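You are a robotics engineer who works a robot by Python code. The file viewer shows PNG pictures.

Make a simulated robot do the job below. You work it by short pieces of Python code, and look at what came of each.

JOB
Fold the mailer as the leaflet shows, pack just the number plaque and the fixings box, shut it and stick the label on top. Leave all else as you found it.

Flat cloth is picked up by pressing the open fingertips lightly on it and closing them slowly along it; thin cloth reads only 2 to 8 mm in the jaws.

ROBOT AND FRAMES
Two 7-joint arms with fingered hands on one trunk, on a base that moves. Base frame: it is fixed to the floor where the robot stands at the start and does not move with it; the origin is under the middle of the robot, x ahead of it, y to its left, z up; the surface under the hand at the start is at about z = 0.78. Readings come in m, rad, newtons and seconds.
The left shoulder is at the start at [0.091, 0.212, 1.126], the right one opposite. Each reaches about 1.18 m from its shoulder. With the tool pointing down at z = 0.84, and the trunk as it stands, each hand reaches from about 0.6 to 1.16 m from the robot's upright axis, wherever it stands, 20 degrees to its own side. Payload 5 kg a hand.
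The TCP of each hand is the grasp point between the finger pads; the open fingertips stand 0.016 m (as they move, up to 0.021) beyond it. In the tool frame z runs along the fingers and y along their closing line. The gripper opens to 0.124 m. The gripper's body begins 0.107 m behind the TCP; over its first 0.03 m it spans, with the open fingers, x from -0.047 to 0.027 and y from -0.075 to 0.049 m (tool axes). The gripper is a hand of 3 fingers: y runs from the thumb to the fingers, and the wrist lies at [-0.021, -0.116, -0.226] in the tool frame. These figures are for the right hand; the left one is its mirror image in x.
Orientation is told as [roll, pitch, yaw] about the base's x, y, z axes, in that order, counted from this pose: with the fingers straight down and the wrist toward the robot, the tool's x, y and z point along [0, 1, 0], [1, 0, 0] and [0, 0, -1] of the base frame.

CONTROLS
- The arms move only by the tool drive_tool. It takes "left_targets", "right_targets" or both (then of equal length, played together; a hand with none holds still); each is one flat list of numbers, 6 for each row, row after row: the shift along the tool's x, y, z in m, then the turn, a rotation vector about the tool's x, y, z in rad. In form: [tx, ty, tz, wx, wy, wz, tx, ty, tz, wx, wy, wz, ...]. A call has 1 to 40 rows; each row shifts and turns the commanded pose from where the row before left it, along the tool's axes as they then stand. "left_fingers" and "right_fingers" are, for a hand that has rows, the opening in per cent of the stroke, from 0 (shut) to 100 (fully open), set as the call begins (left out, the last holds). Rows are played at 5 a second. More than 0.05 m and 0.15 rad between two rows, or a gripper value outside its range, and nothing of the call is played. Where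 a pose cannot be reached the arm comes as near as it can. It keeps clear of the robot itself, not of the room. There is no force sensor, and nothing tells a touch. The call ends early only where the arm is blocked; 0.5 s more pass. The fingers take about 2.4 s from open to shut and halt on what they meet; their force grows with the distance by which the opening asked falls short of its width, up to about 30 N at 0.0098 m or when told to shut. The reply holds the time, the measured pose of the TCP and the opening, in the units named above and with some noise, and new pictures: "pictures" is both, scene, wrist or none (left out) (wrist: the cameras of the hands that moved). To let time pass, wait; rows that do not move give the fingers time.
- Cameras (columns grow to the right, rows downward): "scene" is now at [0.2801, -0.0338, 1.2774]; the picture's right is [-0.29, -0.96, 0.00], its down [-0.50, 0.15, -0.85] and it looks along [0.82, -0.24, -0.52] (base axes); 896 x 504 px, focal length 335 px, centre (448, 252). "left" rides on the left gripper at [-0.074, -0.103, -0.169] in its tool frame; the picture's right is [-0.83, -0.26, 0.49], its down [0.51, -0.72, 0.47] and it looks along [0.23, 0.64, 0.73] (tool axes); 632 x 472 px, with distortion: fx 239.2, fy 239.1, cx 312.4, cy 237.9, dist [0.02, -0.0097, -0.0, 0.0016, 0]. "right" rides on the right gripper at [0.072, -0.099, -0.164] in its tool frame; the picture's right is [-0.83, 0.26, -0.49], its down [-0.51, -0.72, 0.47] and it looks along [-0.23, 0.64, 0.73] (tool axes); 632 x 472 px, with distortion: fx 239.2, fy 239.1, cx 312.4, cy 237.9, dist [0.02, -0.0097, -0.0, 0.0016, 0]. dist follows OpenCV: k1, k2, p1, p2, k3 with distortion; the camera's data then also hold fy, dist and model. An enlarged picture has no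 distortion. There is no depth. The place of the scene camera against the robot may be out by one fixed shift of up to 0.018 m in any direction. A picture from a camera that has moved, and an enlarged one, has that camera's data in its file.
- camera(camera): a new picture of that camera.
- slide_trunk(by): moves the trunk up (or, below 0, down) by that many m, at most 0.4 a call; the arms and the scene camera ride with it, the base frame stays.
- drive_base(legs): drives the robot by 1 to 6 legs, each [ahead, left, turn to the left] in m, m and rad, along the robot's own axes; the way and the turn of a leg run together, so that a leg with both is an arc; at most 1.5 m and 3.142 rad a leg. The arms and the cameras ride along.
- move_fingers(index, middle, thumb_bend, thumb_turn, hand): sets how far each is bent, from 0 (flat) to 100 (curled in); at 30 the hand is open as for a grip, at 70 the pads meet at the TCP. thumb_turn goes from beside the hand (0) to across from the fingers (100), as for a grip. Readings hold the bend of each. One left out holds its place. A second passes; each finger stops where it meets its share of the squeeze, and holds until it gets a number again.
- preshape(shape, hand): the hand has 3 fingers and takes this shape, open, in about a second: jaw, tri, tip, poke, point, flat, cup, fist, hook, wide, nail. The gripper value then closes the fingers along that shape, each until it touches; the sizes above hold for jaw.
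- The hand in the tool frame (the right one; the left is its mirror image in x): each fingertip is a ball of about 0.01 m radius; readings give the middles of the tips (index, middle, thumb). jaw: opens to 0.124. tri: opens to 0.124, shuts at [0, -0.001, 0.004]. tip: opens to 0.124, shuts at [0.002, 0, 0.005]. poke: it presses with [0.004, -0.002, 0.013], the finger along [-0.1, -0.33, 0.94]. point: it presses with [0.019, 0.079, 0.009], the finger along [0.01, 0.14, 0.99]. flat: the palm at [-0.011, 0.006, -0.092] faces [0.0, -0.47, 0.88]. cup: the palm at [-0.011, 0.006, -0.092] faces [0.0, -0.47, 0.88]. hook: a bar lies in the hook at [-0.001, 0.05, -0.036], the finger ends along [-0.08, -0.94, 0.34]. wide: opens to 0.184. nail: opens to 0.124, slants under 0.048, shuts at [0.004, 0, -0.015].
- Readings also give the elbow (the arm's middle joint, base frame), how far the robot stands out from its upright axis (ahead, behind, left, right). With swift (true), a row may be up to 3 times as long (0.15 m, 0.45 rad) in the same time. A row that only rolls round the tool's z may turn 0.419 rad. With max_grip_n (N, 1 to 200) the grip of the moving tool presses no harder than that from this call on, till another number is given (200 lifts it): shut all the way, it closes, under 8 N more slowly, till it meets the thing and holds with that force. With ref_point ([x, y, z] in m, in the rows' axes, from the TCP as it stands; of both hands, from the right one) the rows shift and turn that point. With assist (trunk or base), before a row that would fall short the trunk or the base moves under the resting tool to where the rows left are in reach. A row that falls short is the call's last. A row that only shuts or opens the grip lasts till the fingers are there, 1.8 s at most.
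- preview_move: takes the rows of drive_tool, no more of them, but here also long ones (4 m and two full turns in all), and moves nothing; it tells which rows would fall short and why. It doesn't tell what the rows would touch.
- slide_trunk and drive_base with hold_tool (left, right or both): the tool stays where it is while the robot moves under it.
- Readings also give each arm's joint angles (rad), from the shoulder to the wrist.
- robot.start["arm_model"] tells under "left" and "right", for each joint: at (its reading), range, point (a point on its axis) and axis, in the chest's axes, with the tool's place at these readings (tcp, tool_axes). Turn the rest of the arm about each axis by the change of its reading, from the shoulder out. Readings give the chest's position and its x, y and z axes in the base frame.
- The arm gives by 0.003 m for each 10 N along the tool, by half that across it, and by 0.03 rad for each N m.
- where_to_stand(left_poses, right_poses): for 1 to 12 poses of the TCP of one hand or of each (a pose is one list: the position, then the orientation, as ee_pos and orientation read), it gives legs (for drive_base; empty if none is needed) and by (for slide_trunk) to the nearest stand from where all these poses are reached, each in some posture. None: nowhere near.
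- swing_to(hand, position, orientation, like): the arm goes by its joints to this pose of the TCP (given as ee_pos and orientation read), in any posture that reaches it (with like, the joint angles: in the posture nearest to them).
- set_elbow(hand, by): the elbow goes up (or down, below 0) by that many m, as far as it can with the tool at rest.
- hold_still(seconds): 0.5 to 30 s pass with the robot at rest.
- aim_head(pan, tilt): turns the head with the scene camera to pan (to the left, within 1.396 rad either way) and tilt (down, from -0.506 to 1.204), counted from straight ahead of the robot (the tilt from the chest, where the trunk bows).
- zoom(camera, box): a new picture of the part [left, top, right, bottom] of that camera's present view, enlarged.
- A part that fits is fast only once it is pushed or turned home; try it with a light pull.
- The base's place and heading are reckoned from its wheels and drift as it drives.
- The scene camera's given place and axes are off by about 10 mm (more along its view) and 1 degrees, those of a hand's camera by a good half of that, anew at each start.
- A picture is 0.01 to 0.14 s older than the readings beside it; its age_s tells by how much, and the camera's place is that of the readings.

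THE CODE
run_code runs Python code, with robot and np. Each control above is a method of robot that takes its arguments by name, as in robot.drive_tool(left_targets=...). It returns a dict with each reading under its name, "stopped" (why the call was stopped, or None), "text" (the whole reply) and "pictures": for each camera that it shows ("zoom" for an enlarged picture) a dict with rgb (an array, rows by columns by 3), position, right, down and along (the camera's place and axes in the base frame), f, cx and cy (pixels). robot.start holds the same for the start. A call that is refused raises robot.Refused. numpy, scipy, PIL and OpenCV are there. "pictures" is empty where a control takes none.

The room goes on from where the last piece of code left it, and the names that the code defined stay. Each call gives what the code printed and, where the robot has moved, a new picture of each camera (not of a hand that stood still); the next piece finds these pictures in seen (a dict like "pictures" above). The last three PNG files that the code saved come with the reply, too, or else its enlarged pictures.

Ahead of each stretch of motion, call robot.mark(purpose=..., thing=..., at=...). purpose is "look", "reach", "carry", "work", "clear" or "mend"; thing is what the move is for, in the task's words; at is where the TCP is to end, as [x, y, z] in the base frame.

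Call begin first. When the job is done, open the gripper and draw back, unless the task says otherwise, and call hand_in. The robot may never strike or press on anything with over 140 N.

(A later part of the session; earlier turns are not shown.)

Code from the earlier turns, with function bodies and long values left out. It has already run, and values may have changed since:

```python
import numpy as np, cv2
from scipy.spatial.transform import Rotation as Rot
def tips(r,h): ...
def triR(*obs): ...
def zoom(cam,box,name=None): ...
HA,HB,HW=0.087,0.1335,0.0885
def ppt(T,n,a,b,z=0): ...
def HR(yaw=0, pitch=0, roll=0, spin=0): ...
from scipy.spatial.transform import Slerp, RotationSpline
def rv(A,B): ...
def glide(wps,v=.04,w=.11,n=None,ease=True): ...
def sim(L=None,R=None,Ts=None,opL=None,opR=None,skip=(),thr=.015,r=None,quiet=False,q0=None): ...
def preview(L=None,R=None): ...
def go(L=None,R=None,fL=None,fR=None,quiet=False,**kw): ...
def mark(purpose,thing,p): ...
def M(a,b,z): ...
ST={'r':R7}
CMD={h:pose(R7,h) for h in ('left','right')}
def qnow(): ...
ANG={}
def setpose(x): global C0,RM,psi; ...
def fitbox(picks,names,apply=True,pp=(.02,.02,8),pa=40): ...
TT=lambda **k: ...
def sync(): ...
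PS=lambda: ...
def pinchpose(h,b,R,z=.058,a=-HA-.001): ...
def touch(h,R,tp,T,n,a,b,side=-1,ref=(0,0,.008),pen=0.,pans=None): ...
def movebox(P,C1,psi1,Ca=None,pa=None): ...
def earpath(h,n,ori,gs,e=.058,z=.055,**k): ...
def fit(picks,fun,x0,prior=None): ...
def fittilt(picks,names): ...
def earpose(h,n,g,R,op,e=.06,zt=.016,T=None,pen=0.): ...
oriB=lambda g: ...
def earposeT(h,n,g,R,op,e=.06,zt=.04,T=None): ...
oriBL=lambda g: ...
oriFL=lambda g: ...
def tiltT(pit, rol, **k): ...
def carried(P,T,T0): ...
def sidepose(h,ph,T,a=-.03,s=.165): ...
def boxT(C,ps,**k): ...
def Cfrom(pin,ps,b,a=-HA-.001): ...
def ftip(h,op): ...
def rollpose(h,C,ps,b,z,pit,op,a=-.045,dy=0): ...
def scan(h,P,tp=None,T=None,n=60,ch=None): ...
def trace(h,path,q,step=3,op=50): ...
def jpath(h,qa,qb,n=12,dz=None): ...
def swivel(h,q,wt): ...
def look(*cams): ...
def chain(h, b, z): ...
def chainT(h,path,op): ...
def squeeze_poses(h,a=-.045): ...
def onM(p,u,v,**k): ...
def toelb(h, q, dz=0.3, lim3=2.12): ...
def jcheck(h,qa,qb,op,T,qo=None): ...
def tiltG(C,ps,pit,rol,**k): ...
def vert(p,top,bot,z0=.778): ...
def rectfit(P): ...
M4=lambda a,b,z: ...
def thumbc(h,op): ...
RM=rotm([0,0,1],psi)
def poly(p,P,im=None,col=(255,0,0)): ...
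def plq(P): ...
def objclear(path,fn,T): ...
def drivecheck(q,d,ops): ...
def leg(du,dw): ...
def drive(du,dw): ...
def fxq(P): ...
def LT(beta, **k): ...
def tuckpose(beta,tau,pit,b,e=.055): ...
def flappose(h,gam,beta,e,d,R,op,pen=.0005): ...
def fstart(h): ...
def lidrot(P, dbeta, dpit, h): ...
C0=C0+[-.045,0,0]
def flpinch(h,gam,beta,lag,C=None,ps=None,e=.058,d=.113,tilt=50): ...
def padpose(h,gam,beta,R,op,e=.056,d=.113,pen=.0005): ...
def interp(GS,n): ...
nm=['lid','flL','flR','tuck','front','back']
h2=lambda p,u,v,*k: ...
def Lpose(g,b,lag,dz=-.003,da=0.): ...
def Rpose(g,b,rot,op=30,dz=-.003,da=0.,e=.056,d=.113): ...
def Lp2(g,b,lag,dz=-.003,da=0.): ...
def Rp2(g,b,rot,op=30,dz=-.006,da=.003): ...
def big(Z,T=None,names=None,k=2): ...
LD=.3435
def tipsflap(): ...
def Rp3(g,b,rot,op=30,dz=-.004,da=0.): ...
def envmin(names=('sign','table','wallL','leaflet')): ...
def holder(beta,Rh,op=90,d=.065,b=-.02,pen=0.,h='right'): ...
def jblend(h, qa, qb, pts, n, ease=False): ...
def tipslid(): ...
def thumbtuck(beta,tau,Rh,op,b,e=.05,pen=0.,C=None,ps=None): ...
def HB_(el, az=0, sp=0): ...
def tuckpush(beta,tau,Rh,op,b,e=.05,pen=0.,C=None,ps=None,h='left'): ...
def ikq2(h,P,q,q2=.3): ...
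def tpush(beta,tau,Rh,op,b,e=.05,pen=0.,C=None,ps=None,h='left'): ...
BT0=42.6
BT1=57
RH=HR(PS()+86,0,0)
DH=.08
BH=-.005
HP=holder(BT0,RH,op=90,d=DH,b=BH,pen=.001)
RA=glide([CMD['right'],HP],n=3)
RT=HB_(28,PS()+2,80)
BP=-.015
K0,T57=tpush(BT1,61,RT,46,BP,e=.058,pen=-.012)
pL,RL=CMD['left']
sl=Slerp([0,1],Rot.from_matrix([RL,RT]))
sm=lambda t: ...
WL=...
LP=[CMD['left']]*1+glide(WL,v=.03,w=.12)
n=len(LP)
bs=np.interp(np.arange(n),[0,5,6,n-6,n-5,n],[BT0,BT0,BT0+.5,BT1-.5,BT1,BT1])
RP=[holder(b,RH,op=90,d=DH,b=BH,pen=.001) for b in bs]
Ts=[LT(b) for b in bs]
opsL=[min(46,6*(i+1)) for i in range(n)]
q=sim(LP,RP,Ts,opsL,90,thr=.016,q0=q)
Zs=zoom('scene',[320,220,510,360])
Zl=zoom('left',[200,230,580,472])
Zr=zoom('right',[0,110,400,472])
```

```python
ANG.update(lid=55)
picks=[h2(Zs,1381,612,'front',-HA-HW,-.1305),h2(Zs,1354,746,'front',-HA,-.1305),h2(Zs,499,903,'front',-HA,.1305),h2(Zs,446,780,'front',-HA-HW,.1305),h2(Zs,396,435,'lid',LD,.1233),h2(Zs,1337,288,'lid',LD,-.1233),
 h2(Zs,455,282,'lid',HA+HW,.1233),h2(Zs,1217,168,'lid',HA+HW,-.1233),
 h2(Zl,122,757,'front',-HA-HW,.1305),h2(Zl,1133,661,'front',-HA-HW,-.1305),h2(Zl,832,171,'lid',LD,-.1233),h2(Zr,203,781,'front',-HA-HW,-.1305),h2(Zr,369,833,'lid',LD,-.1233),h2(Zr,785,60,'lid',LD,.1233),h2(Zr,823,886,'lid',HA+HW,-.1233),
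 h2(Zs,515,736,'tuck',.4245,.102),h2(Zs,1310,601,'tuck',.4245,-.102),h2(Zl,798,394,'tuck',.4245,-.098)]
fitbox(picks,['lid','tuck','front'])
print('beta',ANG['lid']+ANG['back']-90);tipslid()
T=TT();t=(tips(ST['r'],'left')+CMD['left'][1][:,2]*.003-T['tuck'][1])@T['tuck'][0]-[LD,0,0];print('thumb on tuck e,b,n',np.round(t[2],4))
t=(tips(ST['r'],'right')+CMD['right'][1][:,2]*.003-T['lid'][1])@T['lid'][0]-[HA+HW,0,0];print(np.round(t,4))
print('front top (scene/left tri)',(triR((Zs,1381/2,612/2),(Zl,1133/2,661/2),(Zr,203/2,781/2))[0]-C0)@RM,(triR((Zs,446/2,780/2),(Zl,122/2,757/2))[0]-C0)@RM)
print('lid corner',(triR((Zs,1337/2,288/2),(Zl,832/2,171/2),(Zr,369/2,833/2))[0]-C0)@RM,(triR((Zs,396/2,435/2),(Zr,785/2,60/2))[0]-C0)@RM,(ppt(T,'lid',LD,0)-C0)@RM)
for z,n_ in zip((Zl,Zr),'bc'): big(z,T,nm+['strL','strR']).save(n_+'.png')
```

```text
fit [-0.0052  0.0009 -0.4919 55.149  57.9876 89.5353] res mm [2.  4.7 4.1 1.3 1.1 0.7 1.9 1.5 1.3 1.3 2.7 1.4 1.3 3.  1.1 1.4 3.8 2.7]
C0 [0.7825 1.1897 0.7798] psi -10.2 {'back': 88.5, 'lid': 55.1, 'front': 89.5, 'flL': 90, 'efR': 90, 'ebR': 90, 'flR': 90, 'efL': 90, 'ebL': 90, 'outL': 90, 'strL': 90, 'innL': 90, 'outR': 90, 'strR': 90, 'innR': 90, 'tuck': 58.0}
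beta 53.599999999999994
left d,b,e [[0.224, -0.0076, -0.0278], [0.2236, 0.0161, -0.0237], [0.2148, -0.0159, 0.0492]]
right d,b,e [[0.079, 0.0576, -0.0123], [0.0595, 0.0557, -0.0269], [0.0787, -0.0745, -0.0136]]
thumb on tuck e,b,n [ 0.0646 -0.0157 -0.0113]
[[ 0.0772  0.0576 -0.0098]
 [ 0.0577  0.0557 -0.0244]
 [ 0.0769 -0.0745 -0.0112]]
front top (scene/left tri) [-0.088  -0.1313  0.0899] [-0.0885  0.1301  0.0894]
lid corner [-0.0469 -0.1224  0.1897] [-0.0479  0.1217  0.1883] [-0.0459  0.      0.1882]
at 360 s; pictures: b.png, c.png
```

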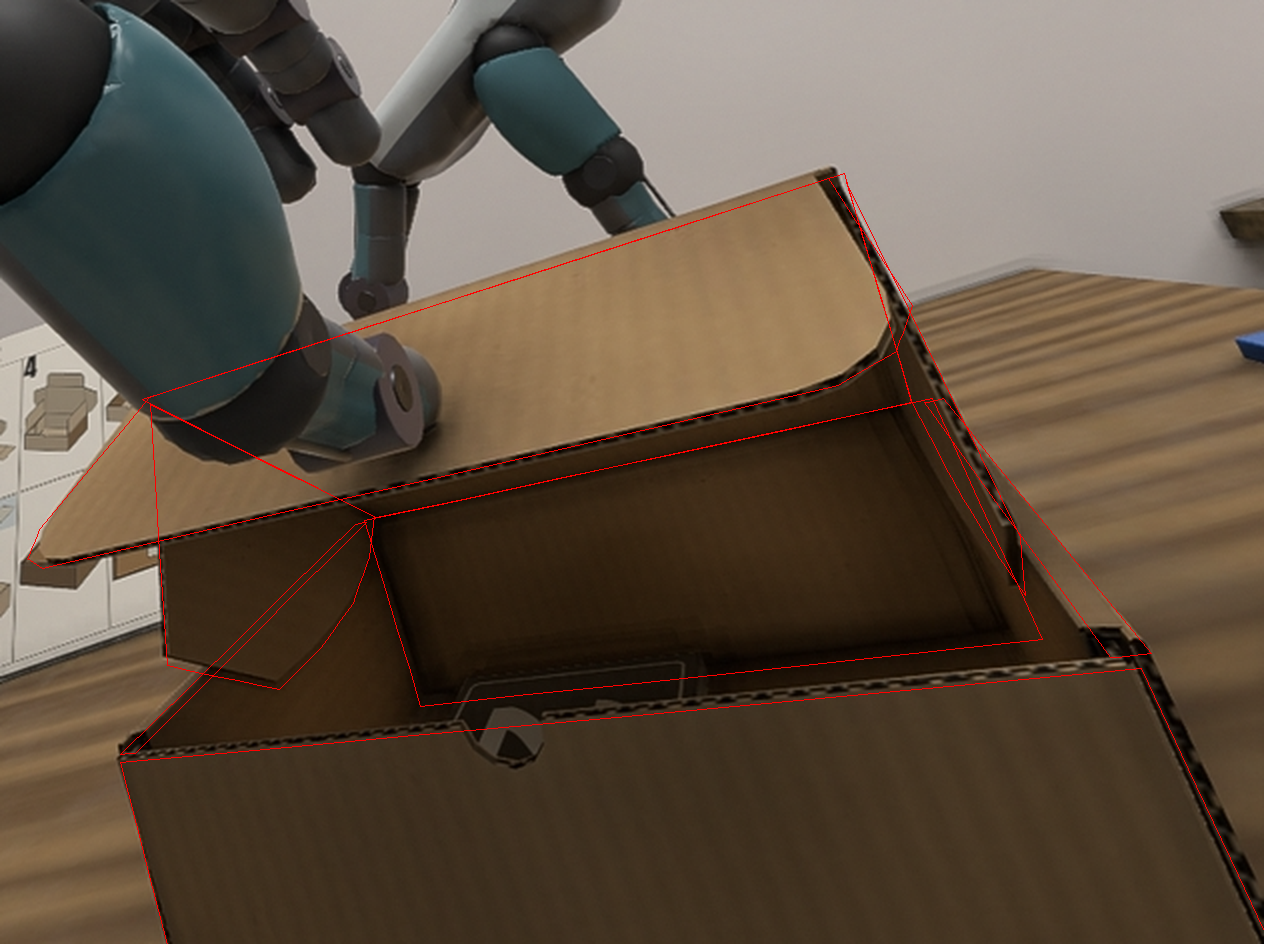

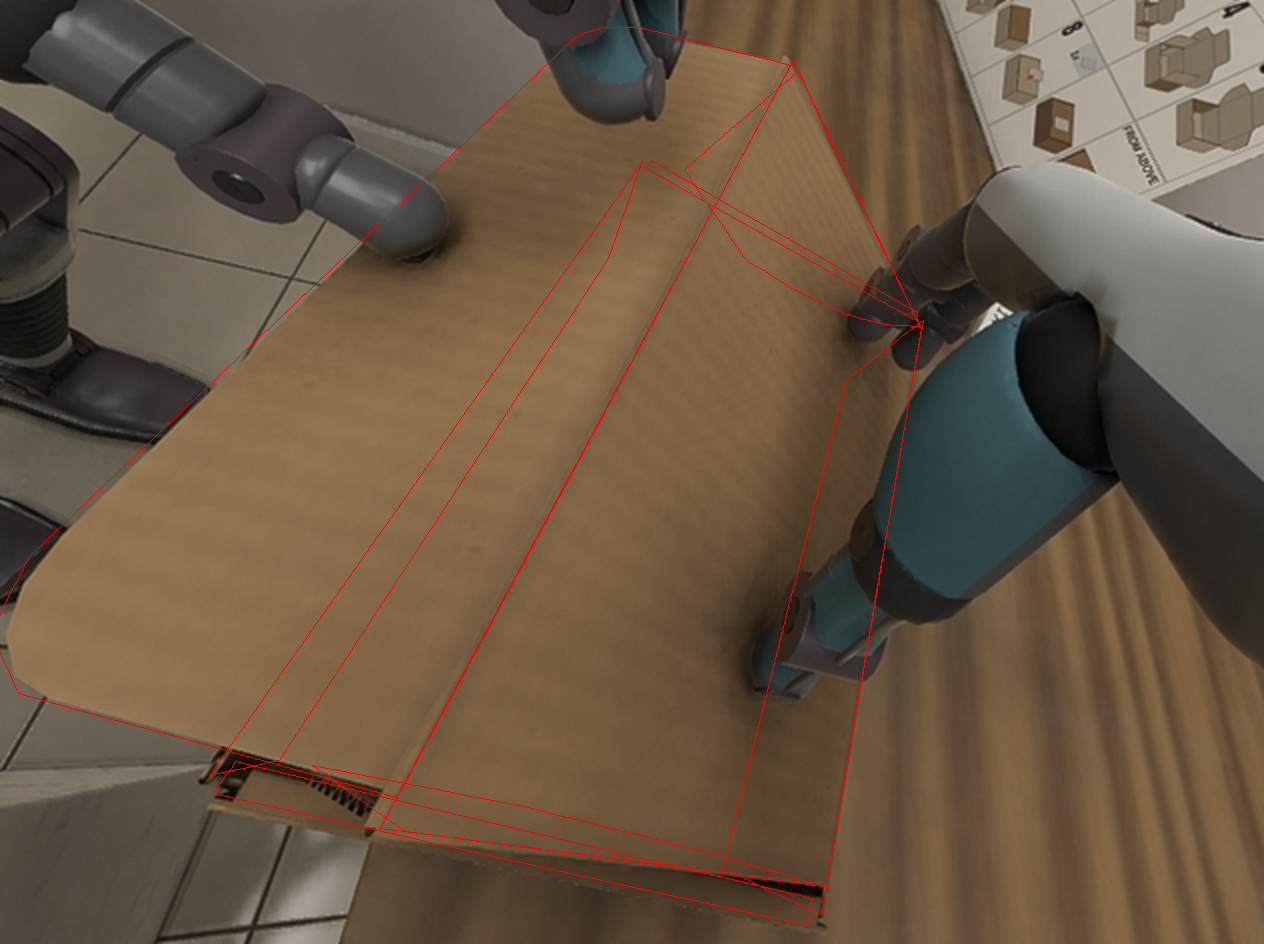

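```python
n=17;SH=.065
taus=np.interp(np.arange(n),[0,1,2,8,11,n-1],[58,61,66,101,108,110]);es=np.interp(np.arange(n),[0,1,8,n-1],[.061,.059,.052,.051])
k=np.clip((np.arange(n)-7)/(n-1-7),0,1);sh=SH*(3*k**2-2*k**3);bet=np.interp(np.arange(n),[0,3,9],[53.6,54,55])
LP=[];RP=[];Ts=[]
for i in range(n):
    C=C0+RM@[sh[i],0,0];P,T=tpush(bet[i],taus[i],RT,46,BP,e=es[i],C=C);LP.append(P);Ts.append(T);RP.append((CMD['right'][0]+RM@[sh[i],0,0],CMD['right'][1]))
print(np.round([RM.T@(P[0]-C0) for P in [CMD['left']]+LP],4))
q=sim(LP,RP,Ts,46,90,thr=.02);safe();envmin();preview(LP,RP)
```

```text
[[-0.096  -0.0086  0.2103]
 [-0.0944 -0.0077  0.2132]
 [-0.0921 -0.0077  0.2104]
 [-0.0899 -0.0077  0.2054]
 [-0.0871 -0.0077  0.2   ]
 [-0.0838 -0.0077  0.1948]
 [-0.0802 -0.0077  0.1902]
 [-0.0762 -0.0077  0.186 ]
 [-0.0719 -0.0077  0.1824]
 [-0.0651 -0.0077  0.1793]
 [-0.0575 -0.0077  0.1776]
 [-0.047  -0.0077  0.1766]
 [-0.0348 -0.0077  0.1756]
 [-0.0237 -0.0077  0.1755]
 [-0.0131 -0.0077  0.1755]
 [-0.0041 -0.0077  0.1754]
 [ 0.0023 -0.0077  0.1754]
 [ 0.0048 -0.0077  0.1753]]
left rows 17 ik err 0.0002 limit margin 0.33 max step 0.02 q [ 0.42  0.24 -0.92  1.97 -1.34 -1.09  1.49] elbow [0.35 1.61 0.87]
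right rows 17 ik err 0.0002 limit margin 0.53 max step 0.03 q [ 1.59  0.67 -1.55  1.52 -1.32  0.92  2.34] elbow [0.52 0.79 1.23]
R/tip/lid -3@0; L/tip/tuck -0@8; R/fing/lid 6@0; L/thumb/tuck 7@0; R/thumb/lid 8@0; L/tip/lid 9@11; L/fing/lid 13@16; L/fing/tuck 13@16
('L', np.str_('cam'), 'sign') 57 @ 11; ('L', np.str_('tip'), 'table') 130 @ 16; ('L', np.str_('elbow'), 'wallL') 240 @ 4; ('R', np.str_('fing'), 'leaflet') 355 @ 16; 
preview: every row is in reach
at 360 s; pictures: scene
```

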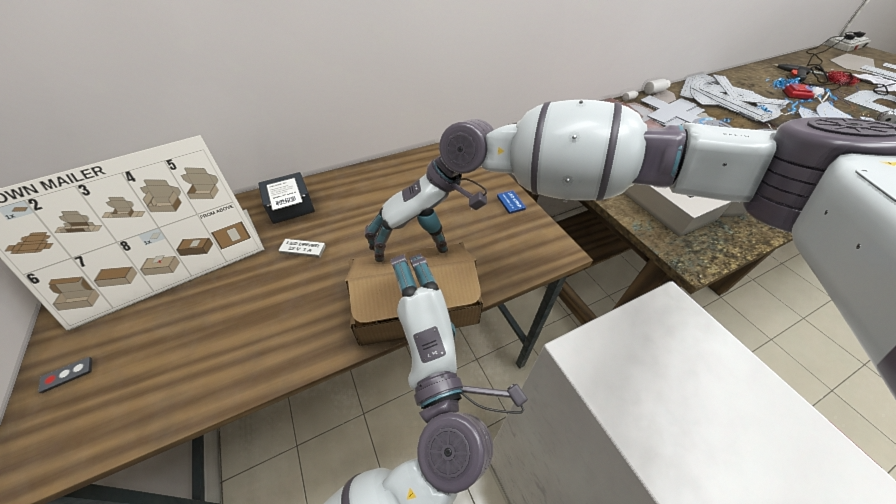

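```python
mark('work','tuck flap of the lid',LP[-1][0])
r=go(LP,RP)
setpose([SH*RM[0,0],SH*RM[1,0],0]);ANG.update(tuck=105);print(C0)
Zs=zoom('scene',[310,190,510,340]);Zl=zoom('left',[170,220,600,472]);Zr=zoom('right',[40,110,400,472])
for z,n_ in zip((Zs,Zl,Zr),'abc'): big(z).save(n_+'.png')
```

```text
left pos [0.7828 1.1823 0.9575] err mm [-3.1  1.   2.4] rot [ 0.2  0.1 -0.1] w 0.0573 bend [52.0, 52.0, 51.0, 100.0] elbow [0.34 1.61 0.87] q [ 0.41  0.25 -0.92  1.98 -1.33 -1.09  1.48]
   tips tool [[-7.7, 37.6, 4.7], [16.3, 38.1, 5.3], [0.6, -39.0, 3.4]]
right pos [0.8818 1.1653 0.9298] err mm [-0.9 -1.5  2. ] rot [ 0.3  0.1 -0. ] w 0.1102 bend [34.0, 34.0, 35.0, 98.0] elbow [0.53 0.79 1.23] q [ 1.6   0.67 -1.55  1.53 -1.32  0.92  2.34]
   tips tool [[7.3, 66.8, 4.2], [-14.9, 64.4, 4.5], [0.4, -67.0, 2.9]]
[0.8465 1.1782 0.7798]
at 364 s; pictures: scene, right, left, a.png, b.png, c.png
```

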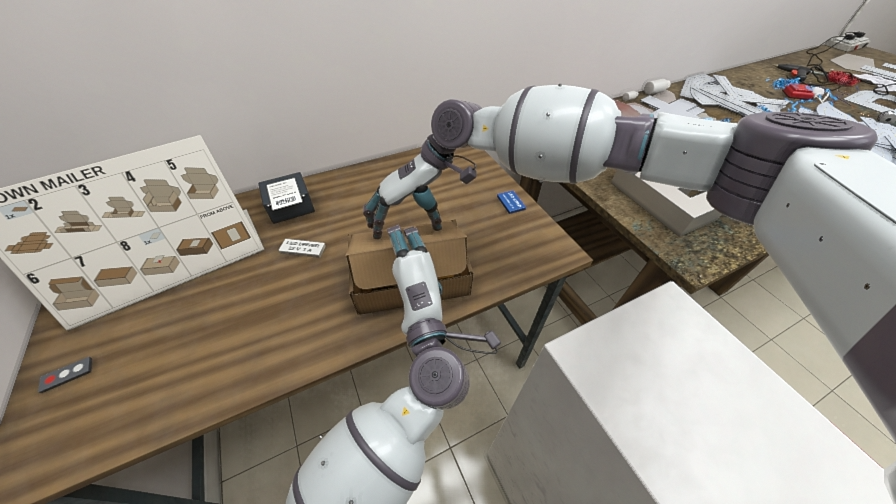

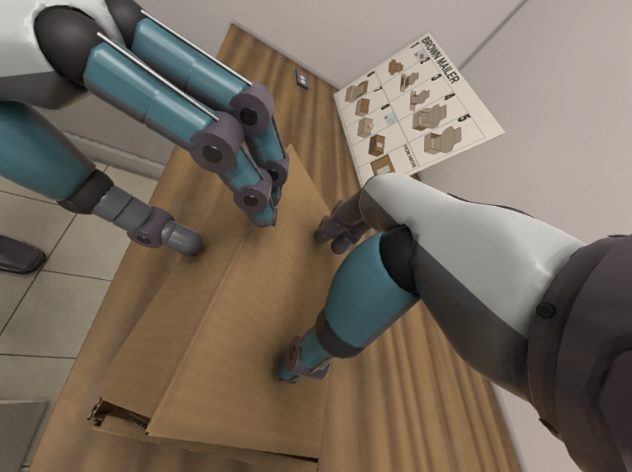

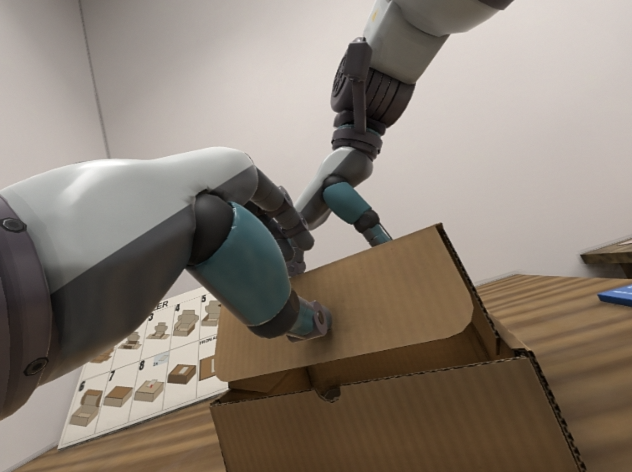

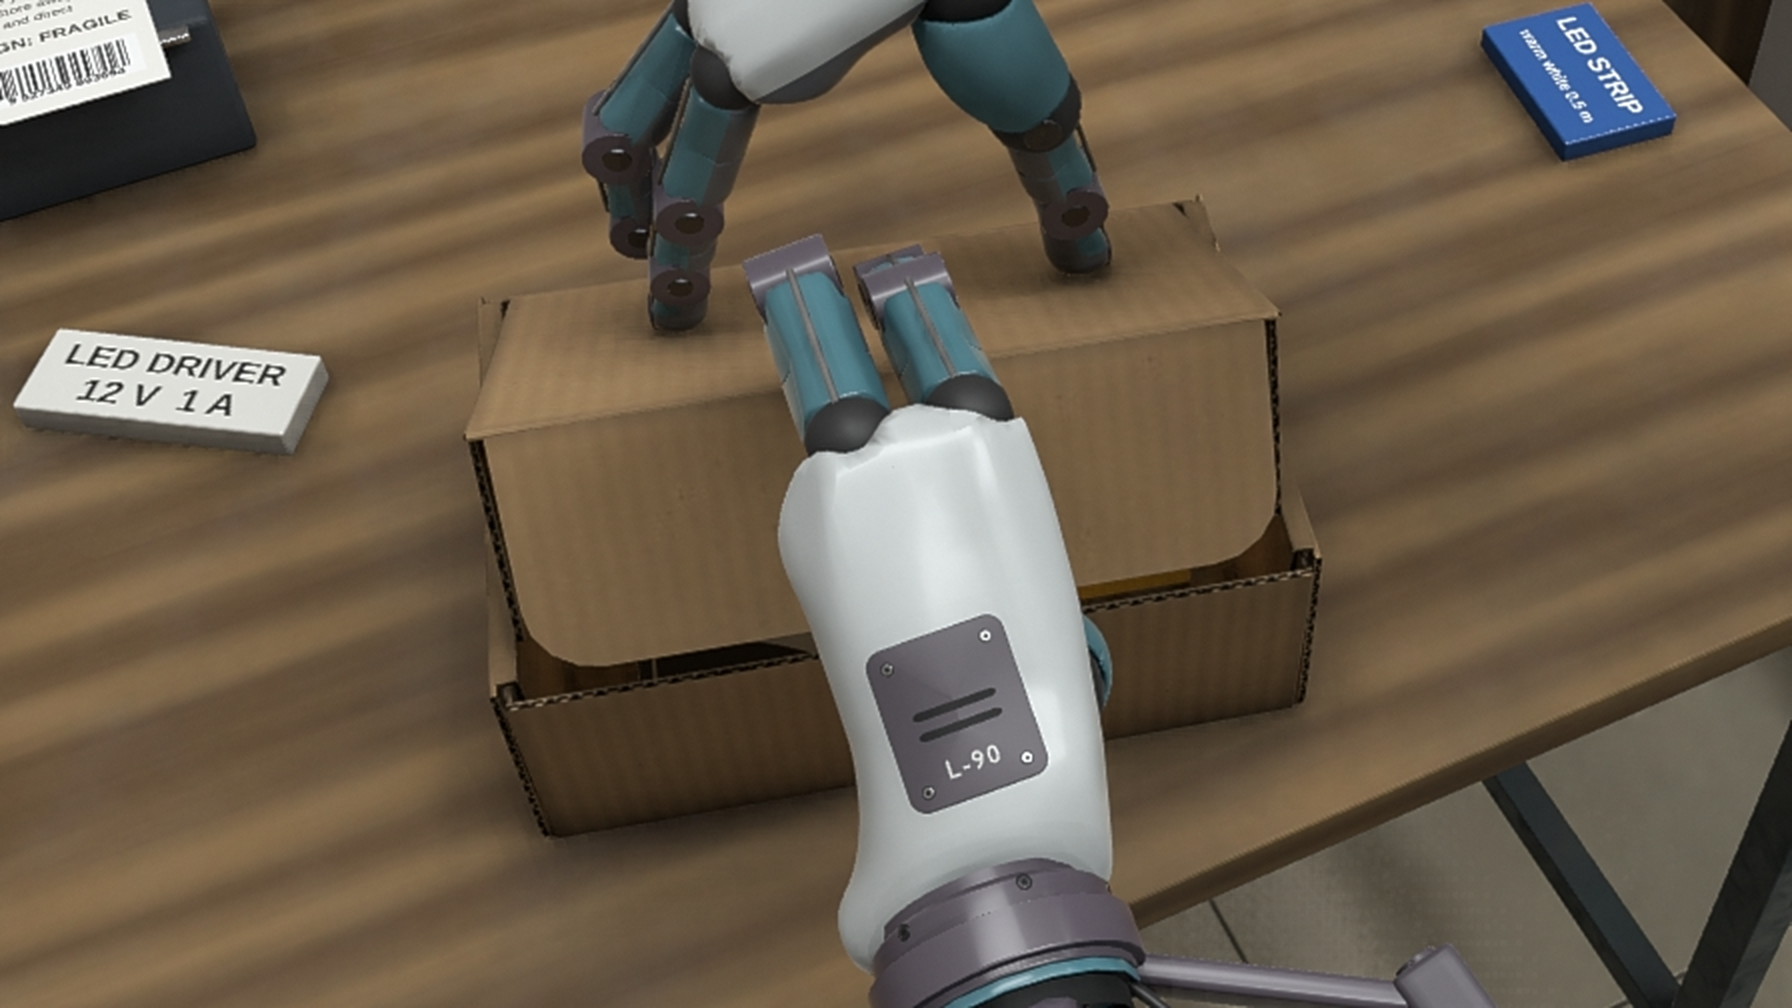

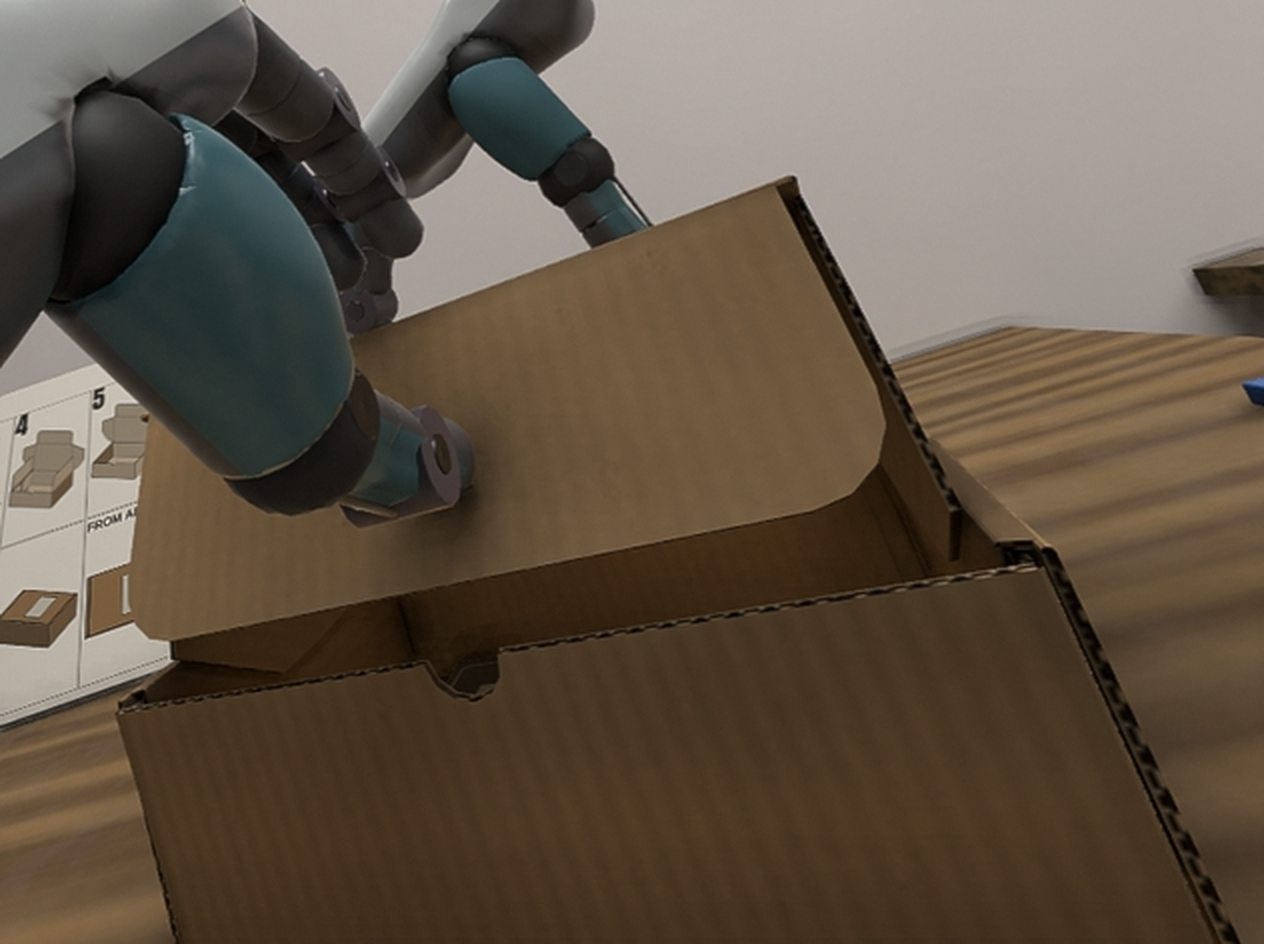

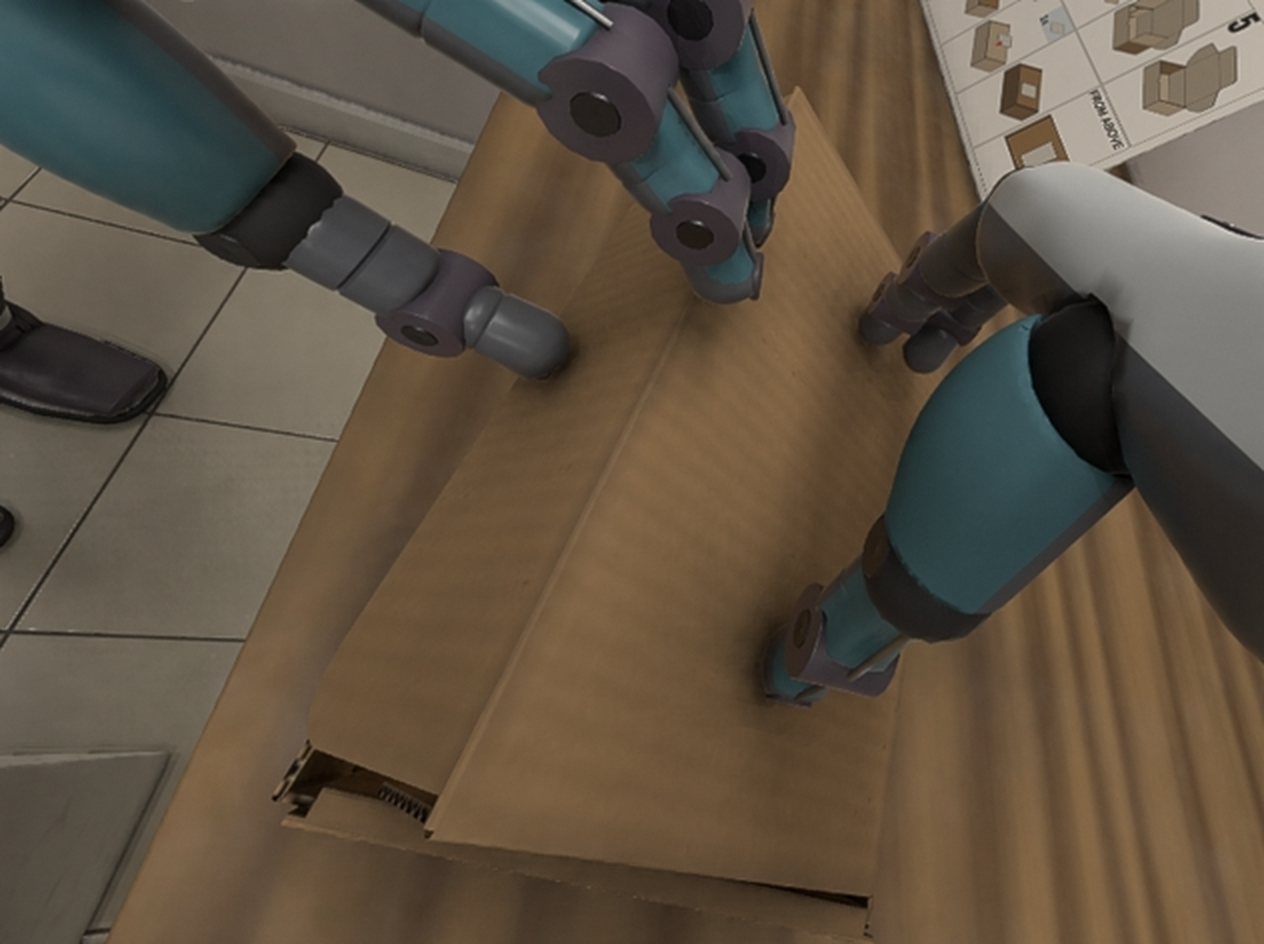

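```python
picks=[h2(Zs,1316,568,'front',-HA-HW,-.1305),h2(Zs,1301,702,'front',-HA,-.1305),h2(Zs,551,836,'front',-HA,.1305),h2(Zs,503,709,'front',-HA-HW,.1305),h2(Zs,468,436,'lid',LD,.1233),h2(Zs,1277,315,'lid',LD,-.1233),
 h2(Zs,510,301,'lid',HA+HW,.1233),h2(Zs,1177,204,'lid',HA+HW,-.1233),
 h2(Zl,121,712,'front',-HA-HW,.1305),h2(Zl,1043,566,'front',-HA-HW,-.1305),h2(Zl,793,180,'lid',LD,-.1233),h2(Zr,277,797,'front',-HA-HW,-.1305),h2(Zr,428,835,'lid',LD,-.1233),h2(Zr,799,89,'lid',LD,.1233),h2(Zr,867,899,'lid',HA+HW,-.1233),
 h2(Zs,600,666,'tuck',.4245,.097),h2(Zs,1215,563,'tuck',.4245,-.097),h2(Zl,808,511,'tuck',.4245,-.097),h2(Zl,175,640,'tuck',.4245,.099)]
fitbox(picks,['lid','tuck'])
BE=ANG['lid']+ANG['back']-90;print('beta',BE)
def contacts():
    T=TT();t=(tips(ST['r'],'left')+CMD['left'][1][:,2]*.003-T['tuck'][1])@T['tuck'][0]-[LD,0,0];print('thumb on tuck e,b,n',np.round(t[2],4))
    for h in ('left','right'):
        t=(tips(ST['r'],h)+CMD[h][1][:,2]*.003-T['lid'][1])@T['lid'][0]-[HA+HW,0,0];print(h,'on lid d,b,n',np.round(t,4).tolist())
contacts();T=TT()
tip=(ppt(T,'tuck',.4245,0,-.0015)-C0)@RM;H=(ppt(T,'lid',HA+HW,0)-C0)@RM;print('tip',tip,'hinge',H,'r',np.linalg.norm(tip-H),'front top',(ppt(T,'front',-HA-HW,0,.0015)-C0)@RM)
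for z,n_ in zip((Zs,Zl,Zr),'abc'): big(z,T,nm+['strL','strR']).save(n_+'.png')
```

```text
fit [ 0.0132 -0.001   0.3308 59.1909 94.0115] res mm [2.1 5.9 3.7 1.3 2.1 1.1 1.  1.2 2.  2.5 2.8 0.7 2.  2.5 0.8 1.2 0.4 4.7 4.5]
C0 [0.8597 1.1772 0.7798] psi -9.9 {'back': 88.5, 'lid': 59.2, 'front': 89.5, 'flL': 90, 'efR': 90, 'ebR': 90, 'flR': 90, 'efL': 90, 'ebL': 90, 'outL': 90, 'strL': 90, 'innL': 90, 'outR': 90, 'strR': 90, 'innR': 90, 'tuck': 94.0}
beta 57.69999999999999
thumb on tuck e,b,n [ 0.0502 -0.0148 -0.0141]
left on lid d,b,n [[0.1829, -0.0082, -0.0256], [0.1828, 0.0154, -0.0215], [0.1786, -0.0148, 0.051]]
right on lid d,b,n [[0.0866, 0.0592, -0.0091], [0.0679, 0.0554, -0.0206], [0.0894, -0.0747, -0.0097]]
tip [-0.0924  0.      0.1076] hinge [0.0893 0.     0.0885] r 0.18273349471815725 front top [-0.0863 -0.      0.0885]
at 364 s; pictures: a.png, b.png, c.png
```

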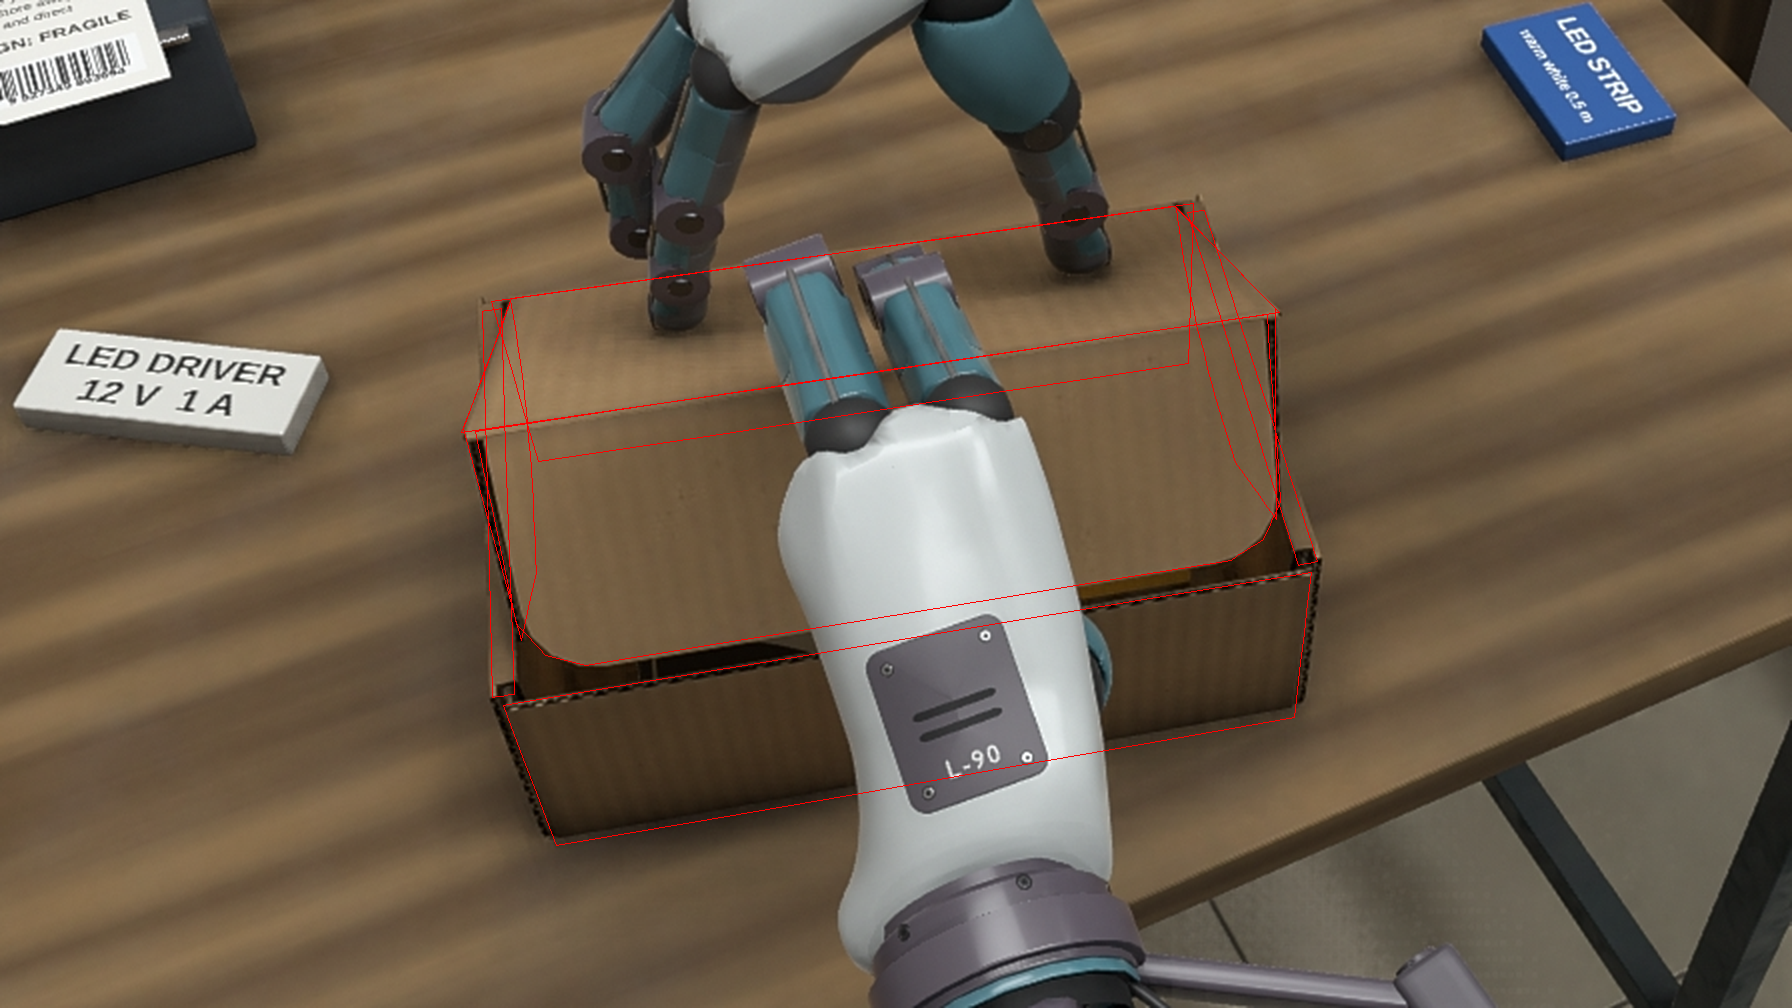

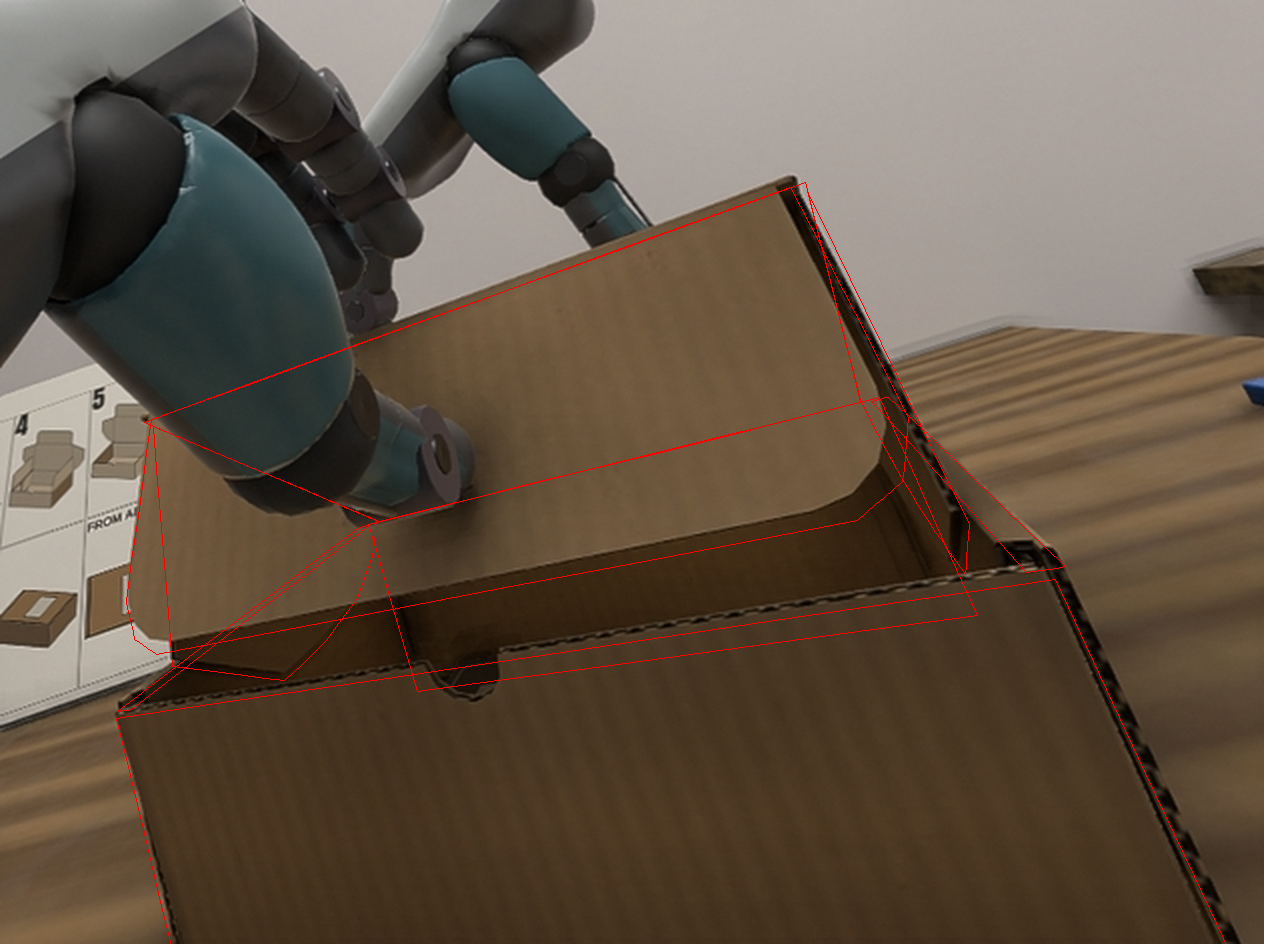

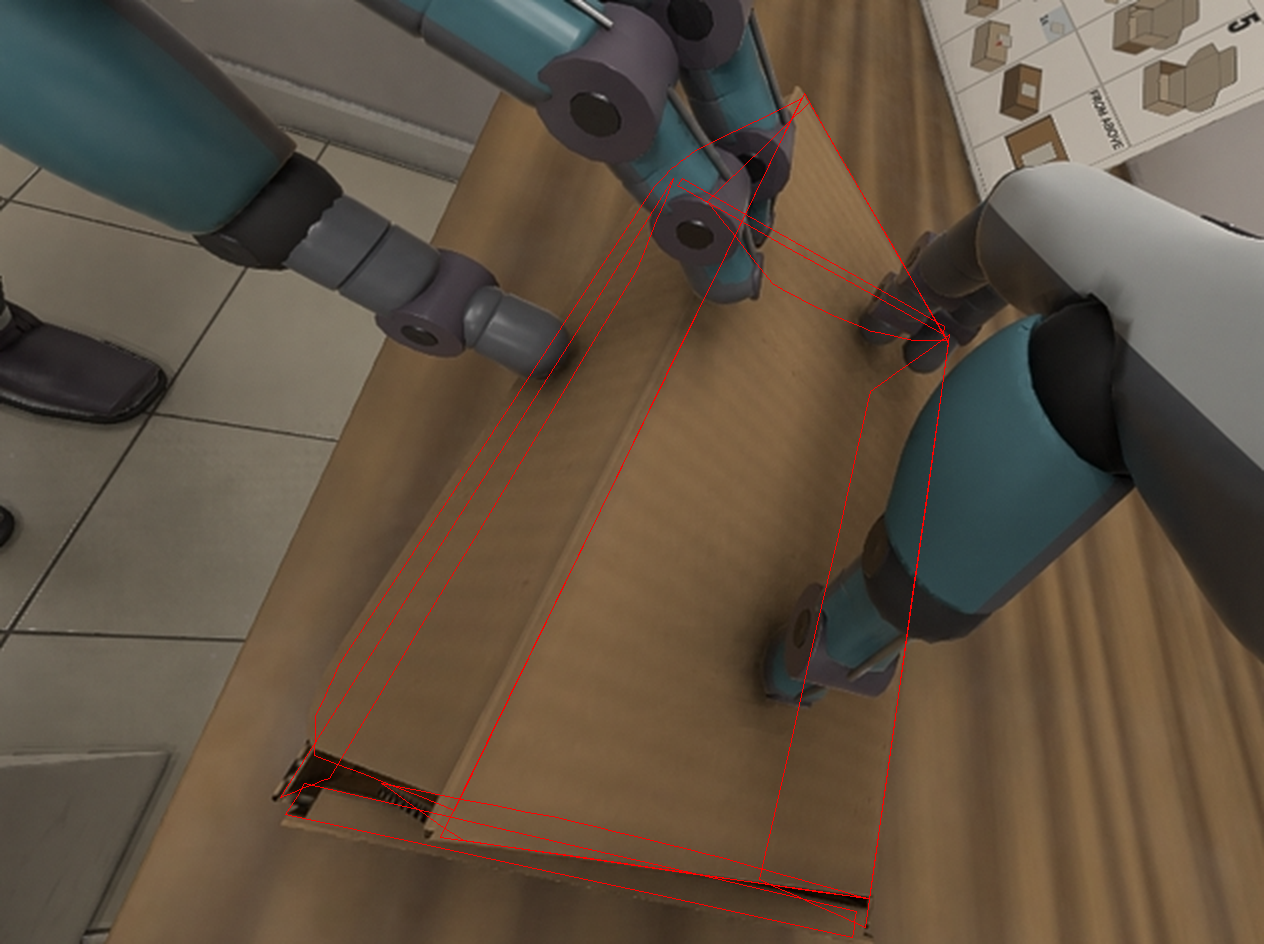

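```python
L1=(CMD['left'][0]+RM@[.016,0,.001],CMD['left'][1]);R1=(CMD['right'][0]+RM@[-.001,0,-.002],CMD['right'][1])
LP=glide([CMD['left'],L1],n=4);RP=glide([CMD['right'],R1],n=2)
mark('work','tuck flap of the lid',L1[0])
r=go(LP,RP)
Zs=zoom('scene',[310,190,510,340]);Zl=zoom('left',[170,220,600,472]);Zr=zoom('right',[40,110,400,472])
for z,n_ in zip((Zs,Zl,Zr),'abc'): big(z).save(n_+'.png')
```

```text
left pos [0.7994 1.1798 0.9574] err mm [-2.3  1.2  1.3] rot [ 0.4 -0.1  0.1] w 0.0585 bend [52.0, 52.0, 51.0, 100.0] elbow [0.35 1.6  0.87] q [ 0.43  0.24 -0.9   1.96 -1.31 -1.08  1.48]
   tips tool [[-7.7, 37.6, 4.7], [16.3, 38.1, 5.3], [0.0, -40.9, 2.7]]
right pos [0.882  1.1661 0.9306] err mm [ 0.2 -1.   4.8] rot [0.2 0.  0.1] w 0.1125 bend [34.0, 34.0, 33.0, 97.0] elbow [0.53 0.79 1.23] q [ 1.6   0.67 -1.55  1.52 -1.32  0.92  2.34]
   tips tool [[9.2, 65.5, 5.6], [-14.9, 64.4, 4.5], [0.3, -66.9, 4.8]]
at 365 s; pictures: scene, left, a.png, b.png, c.png
```

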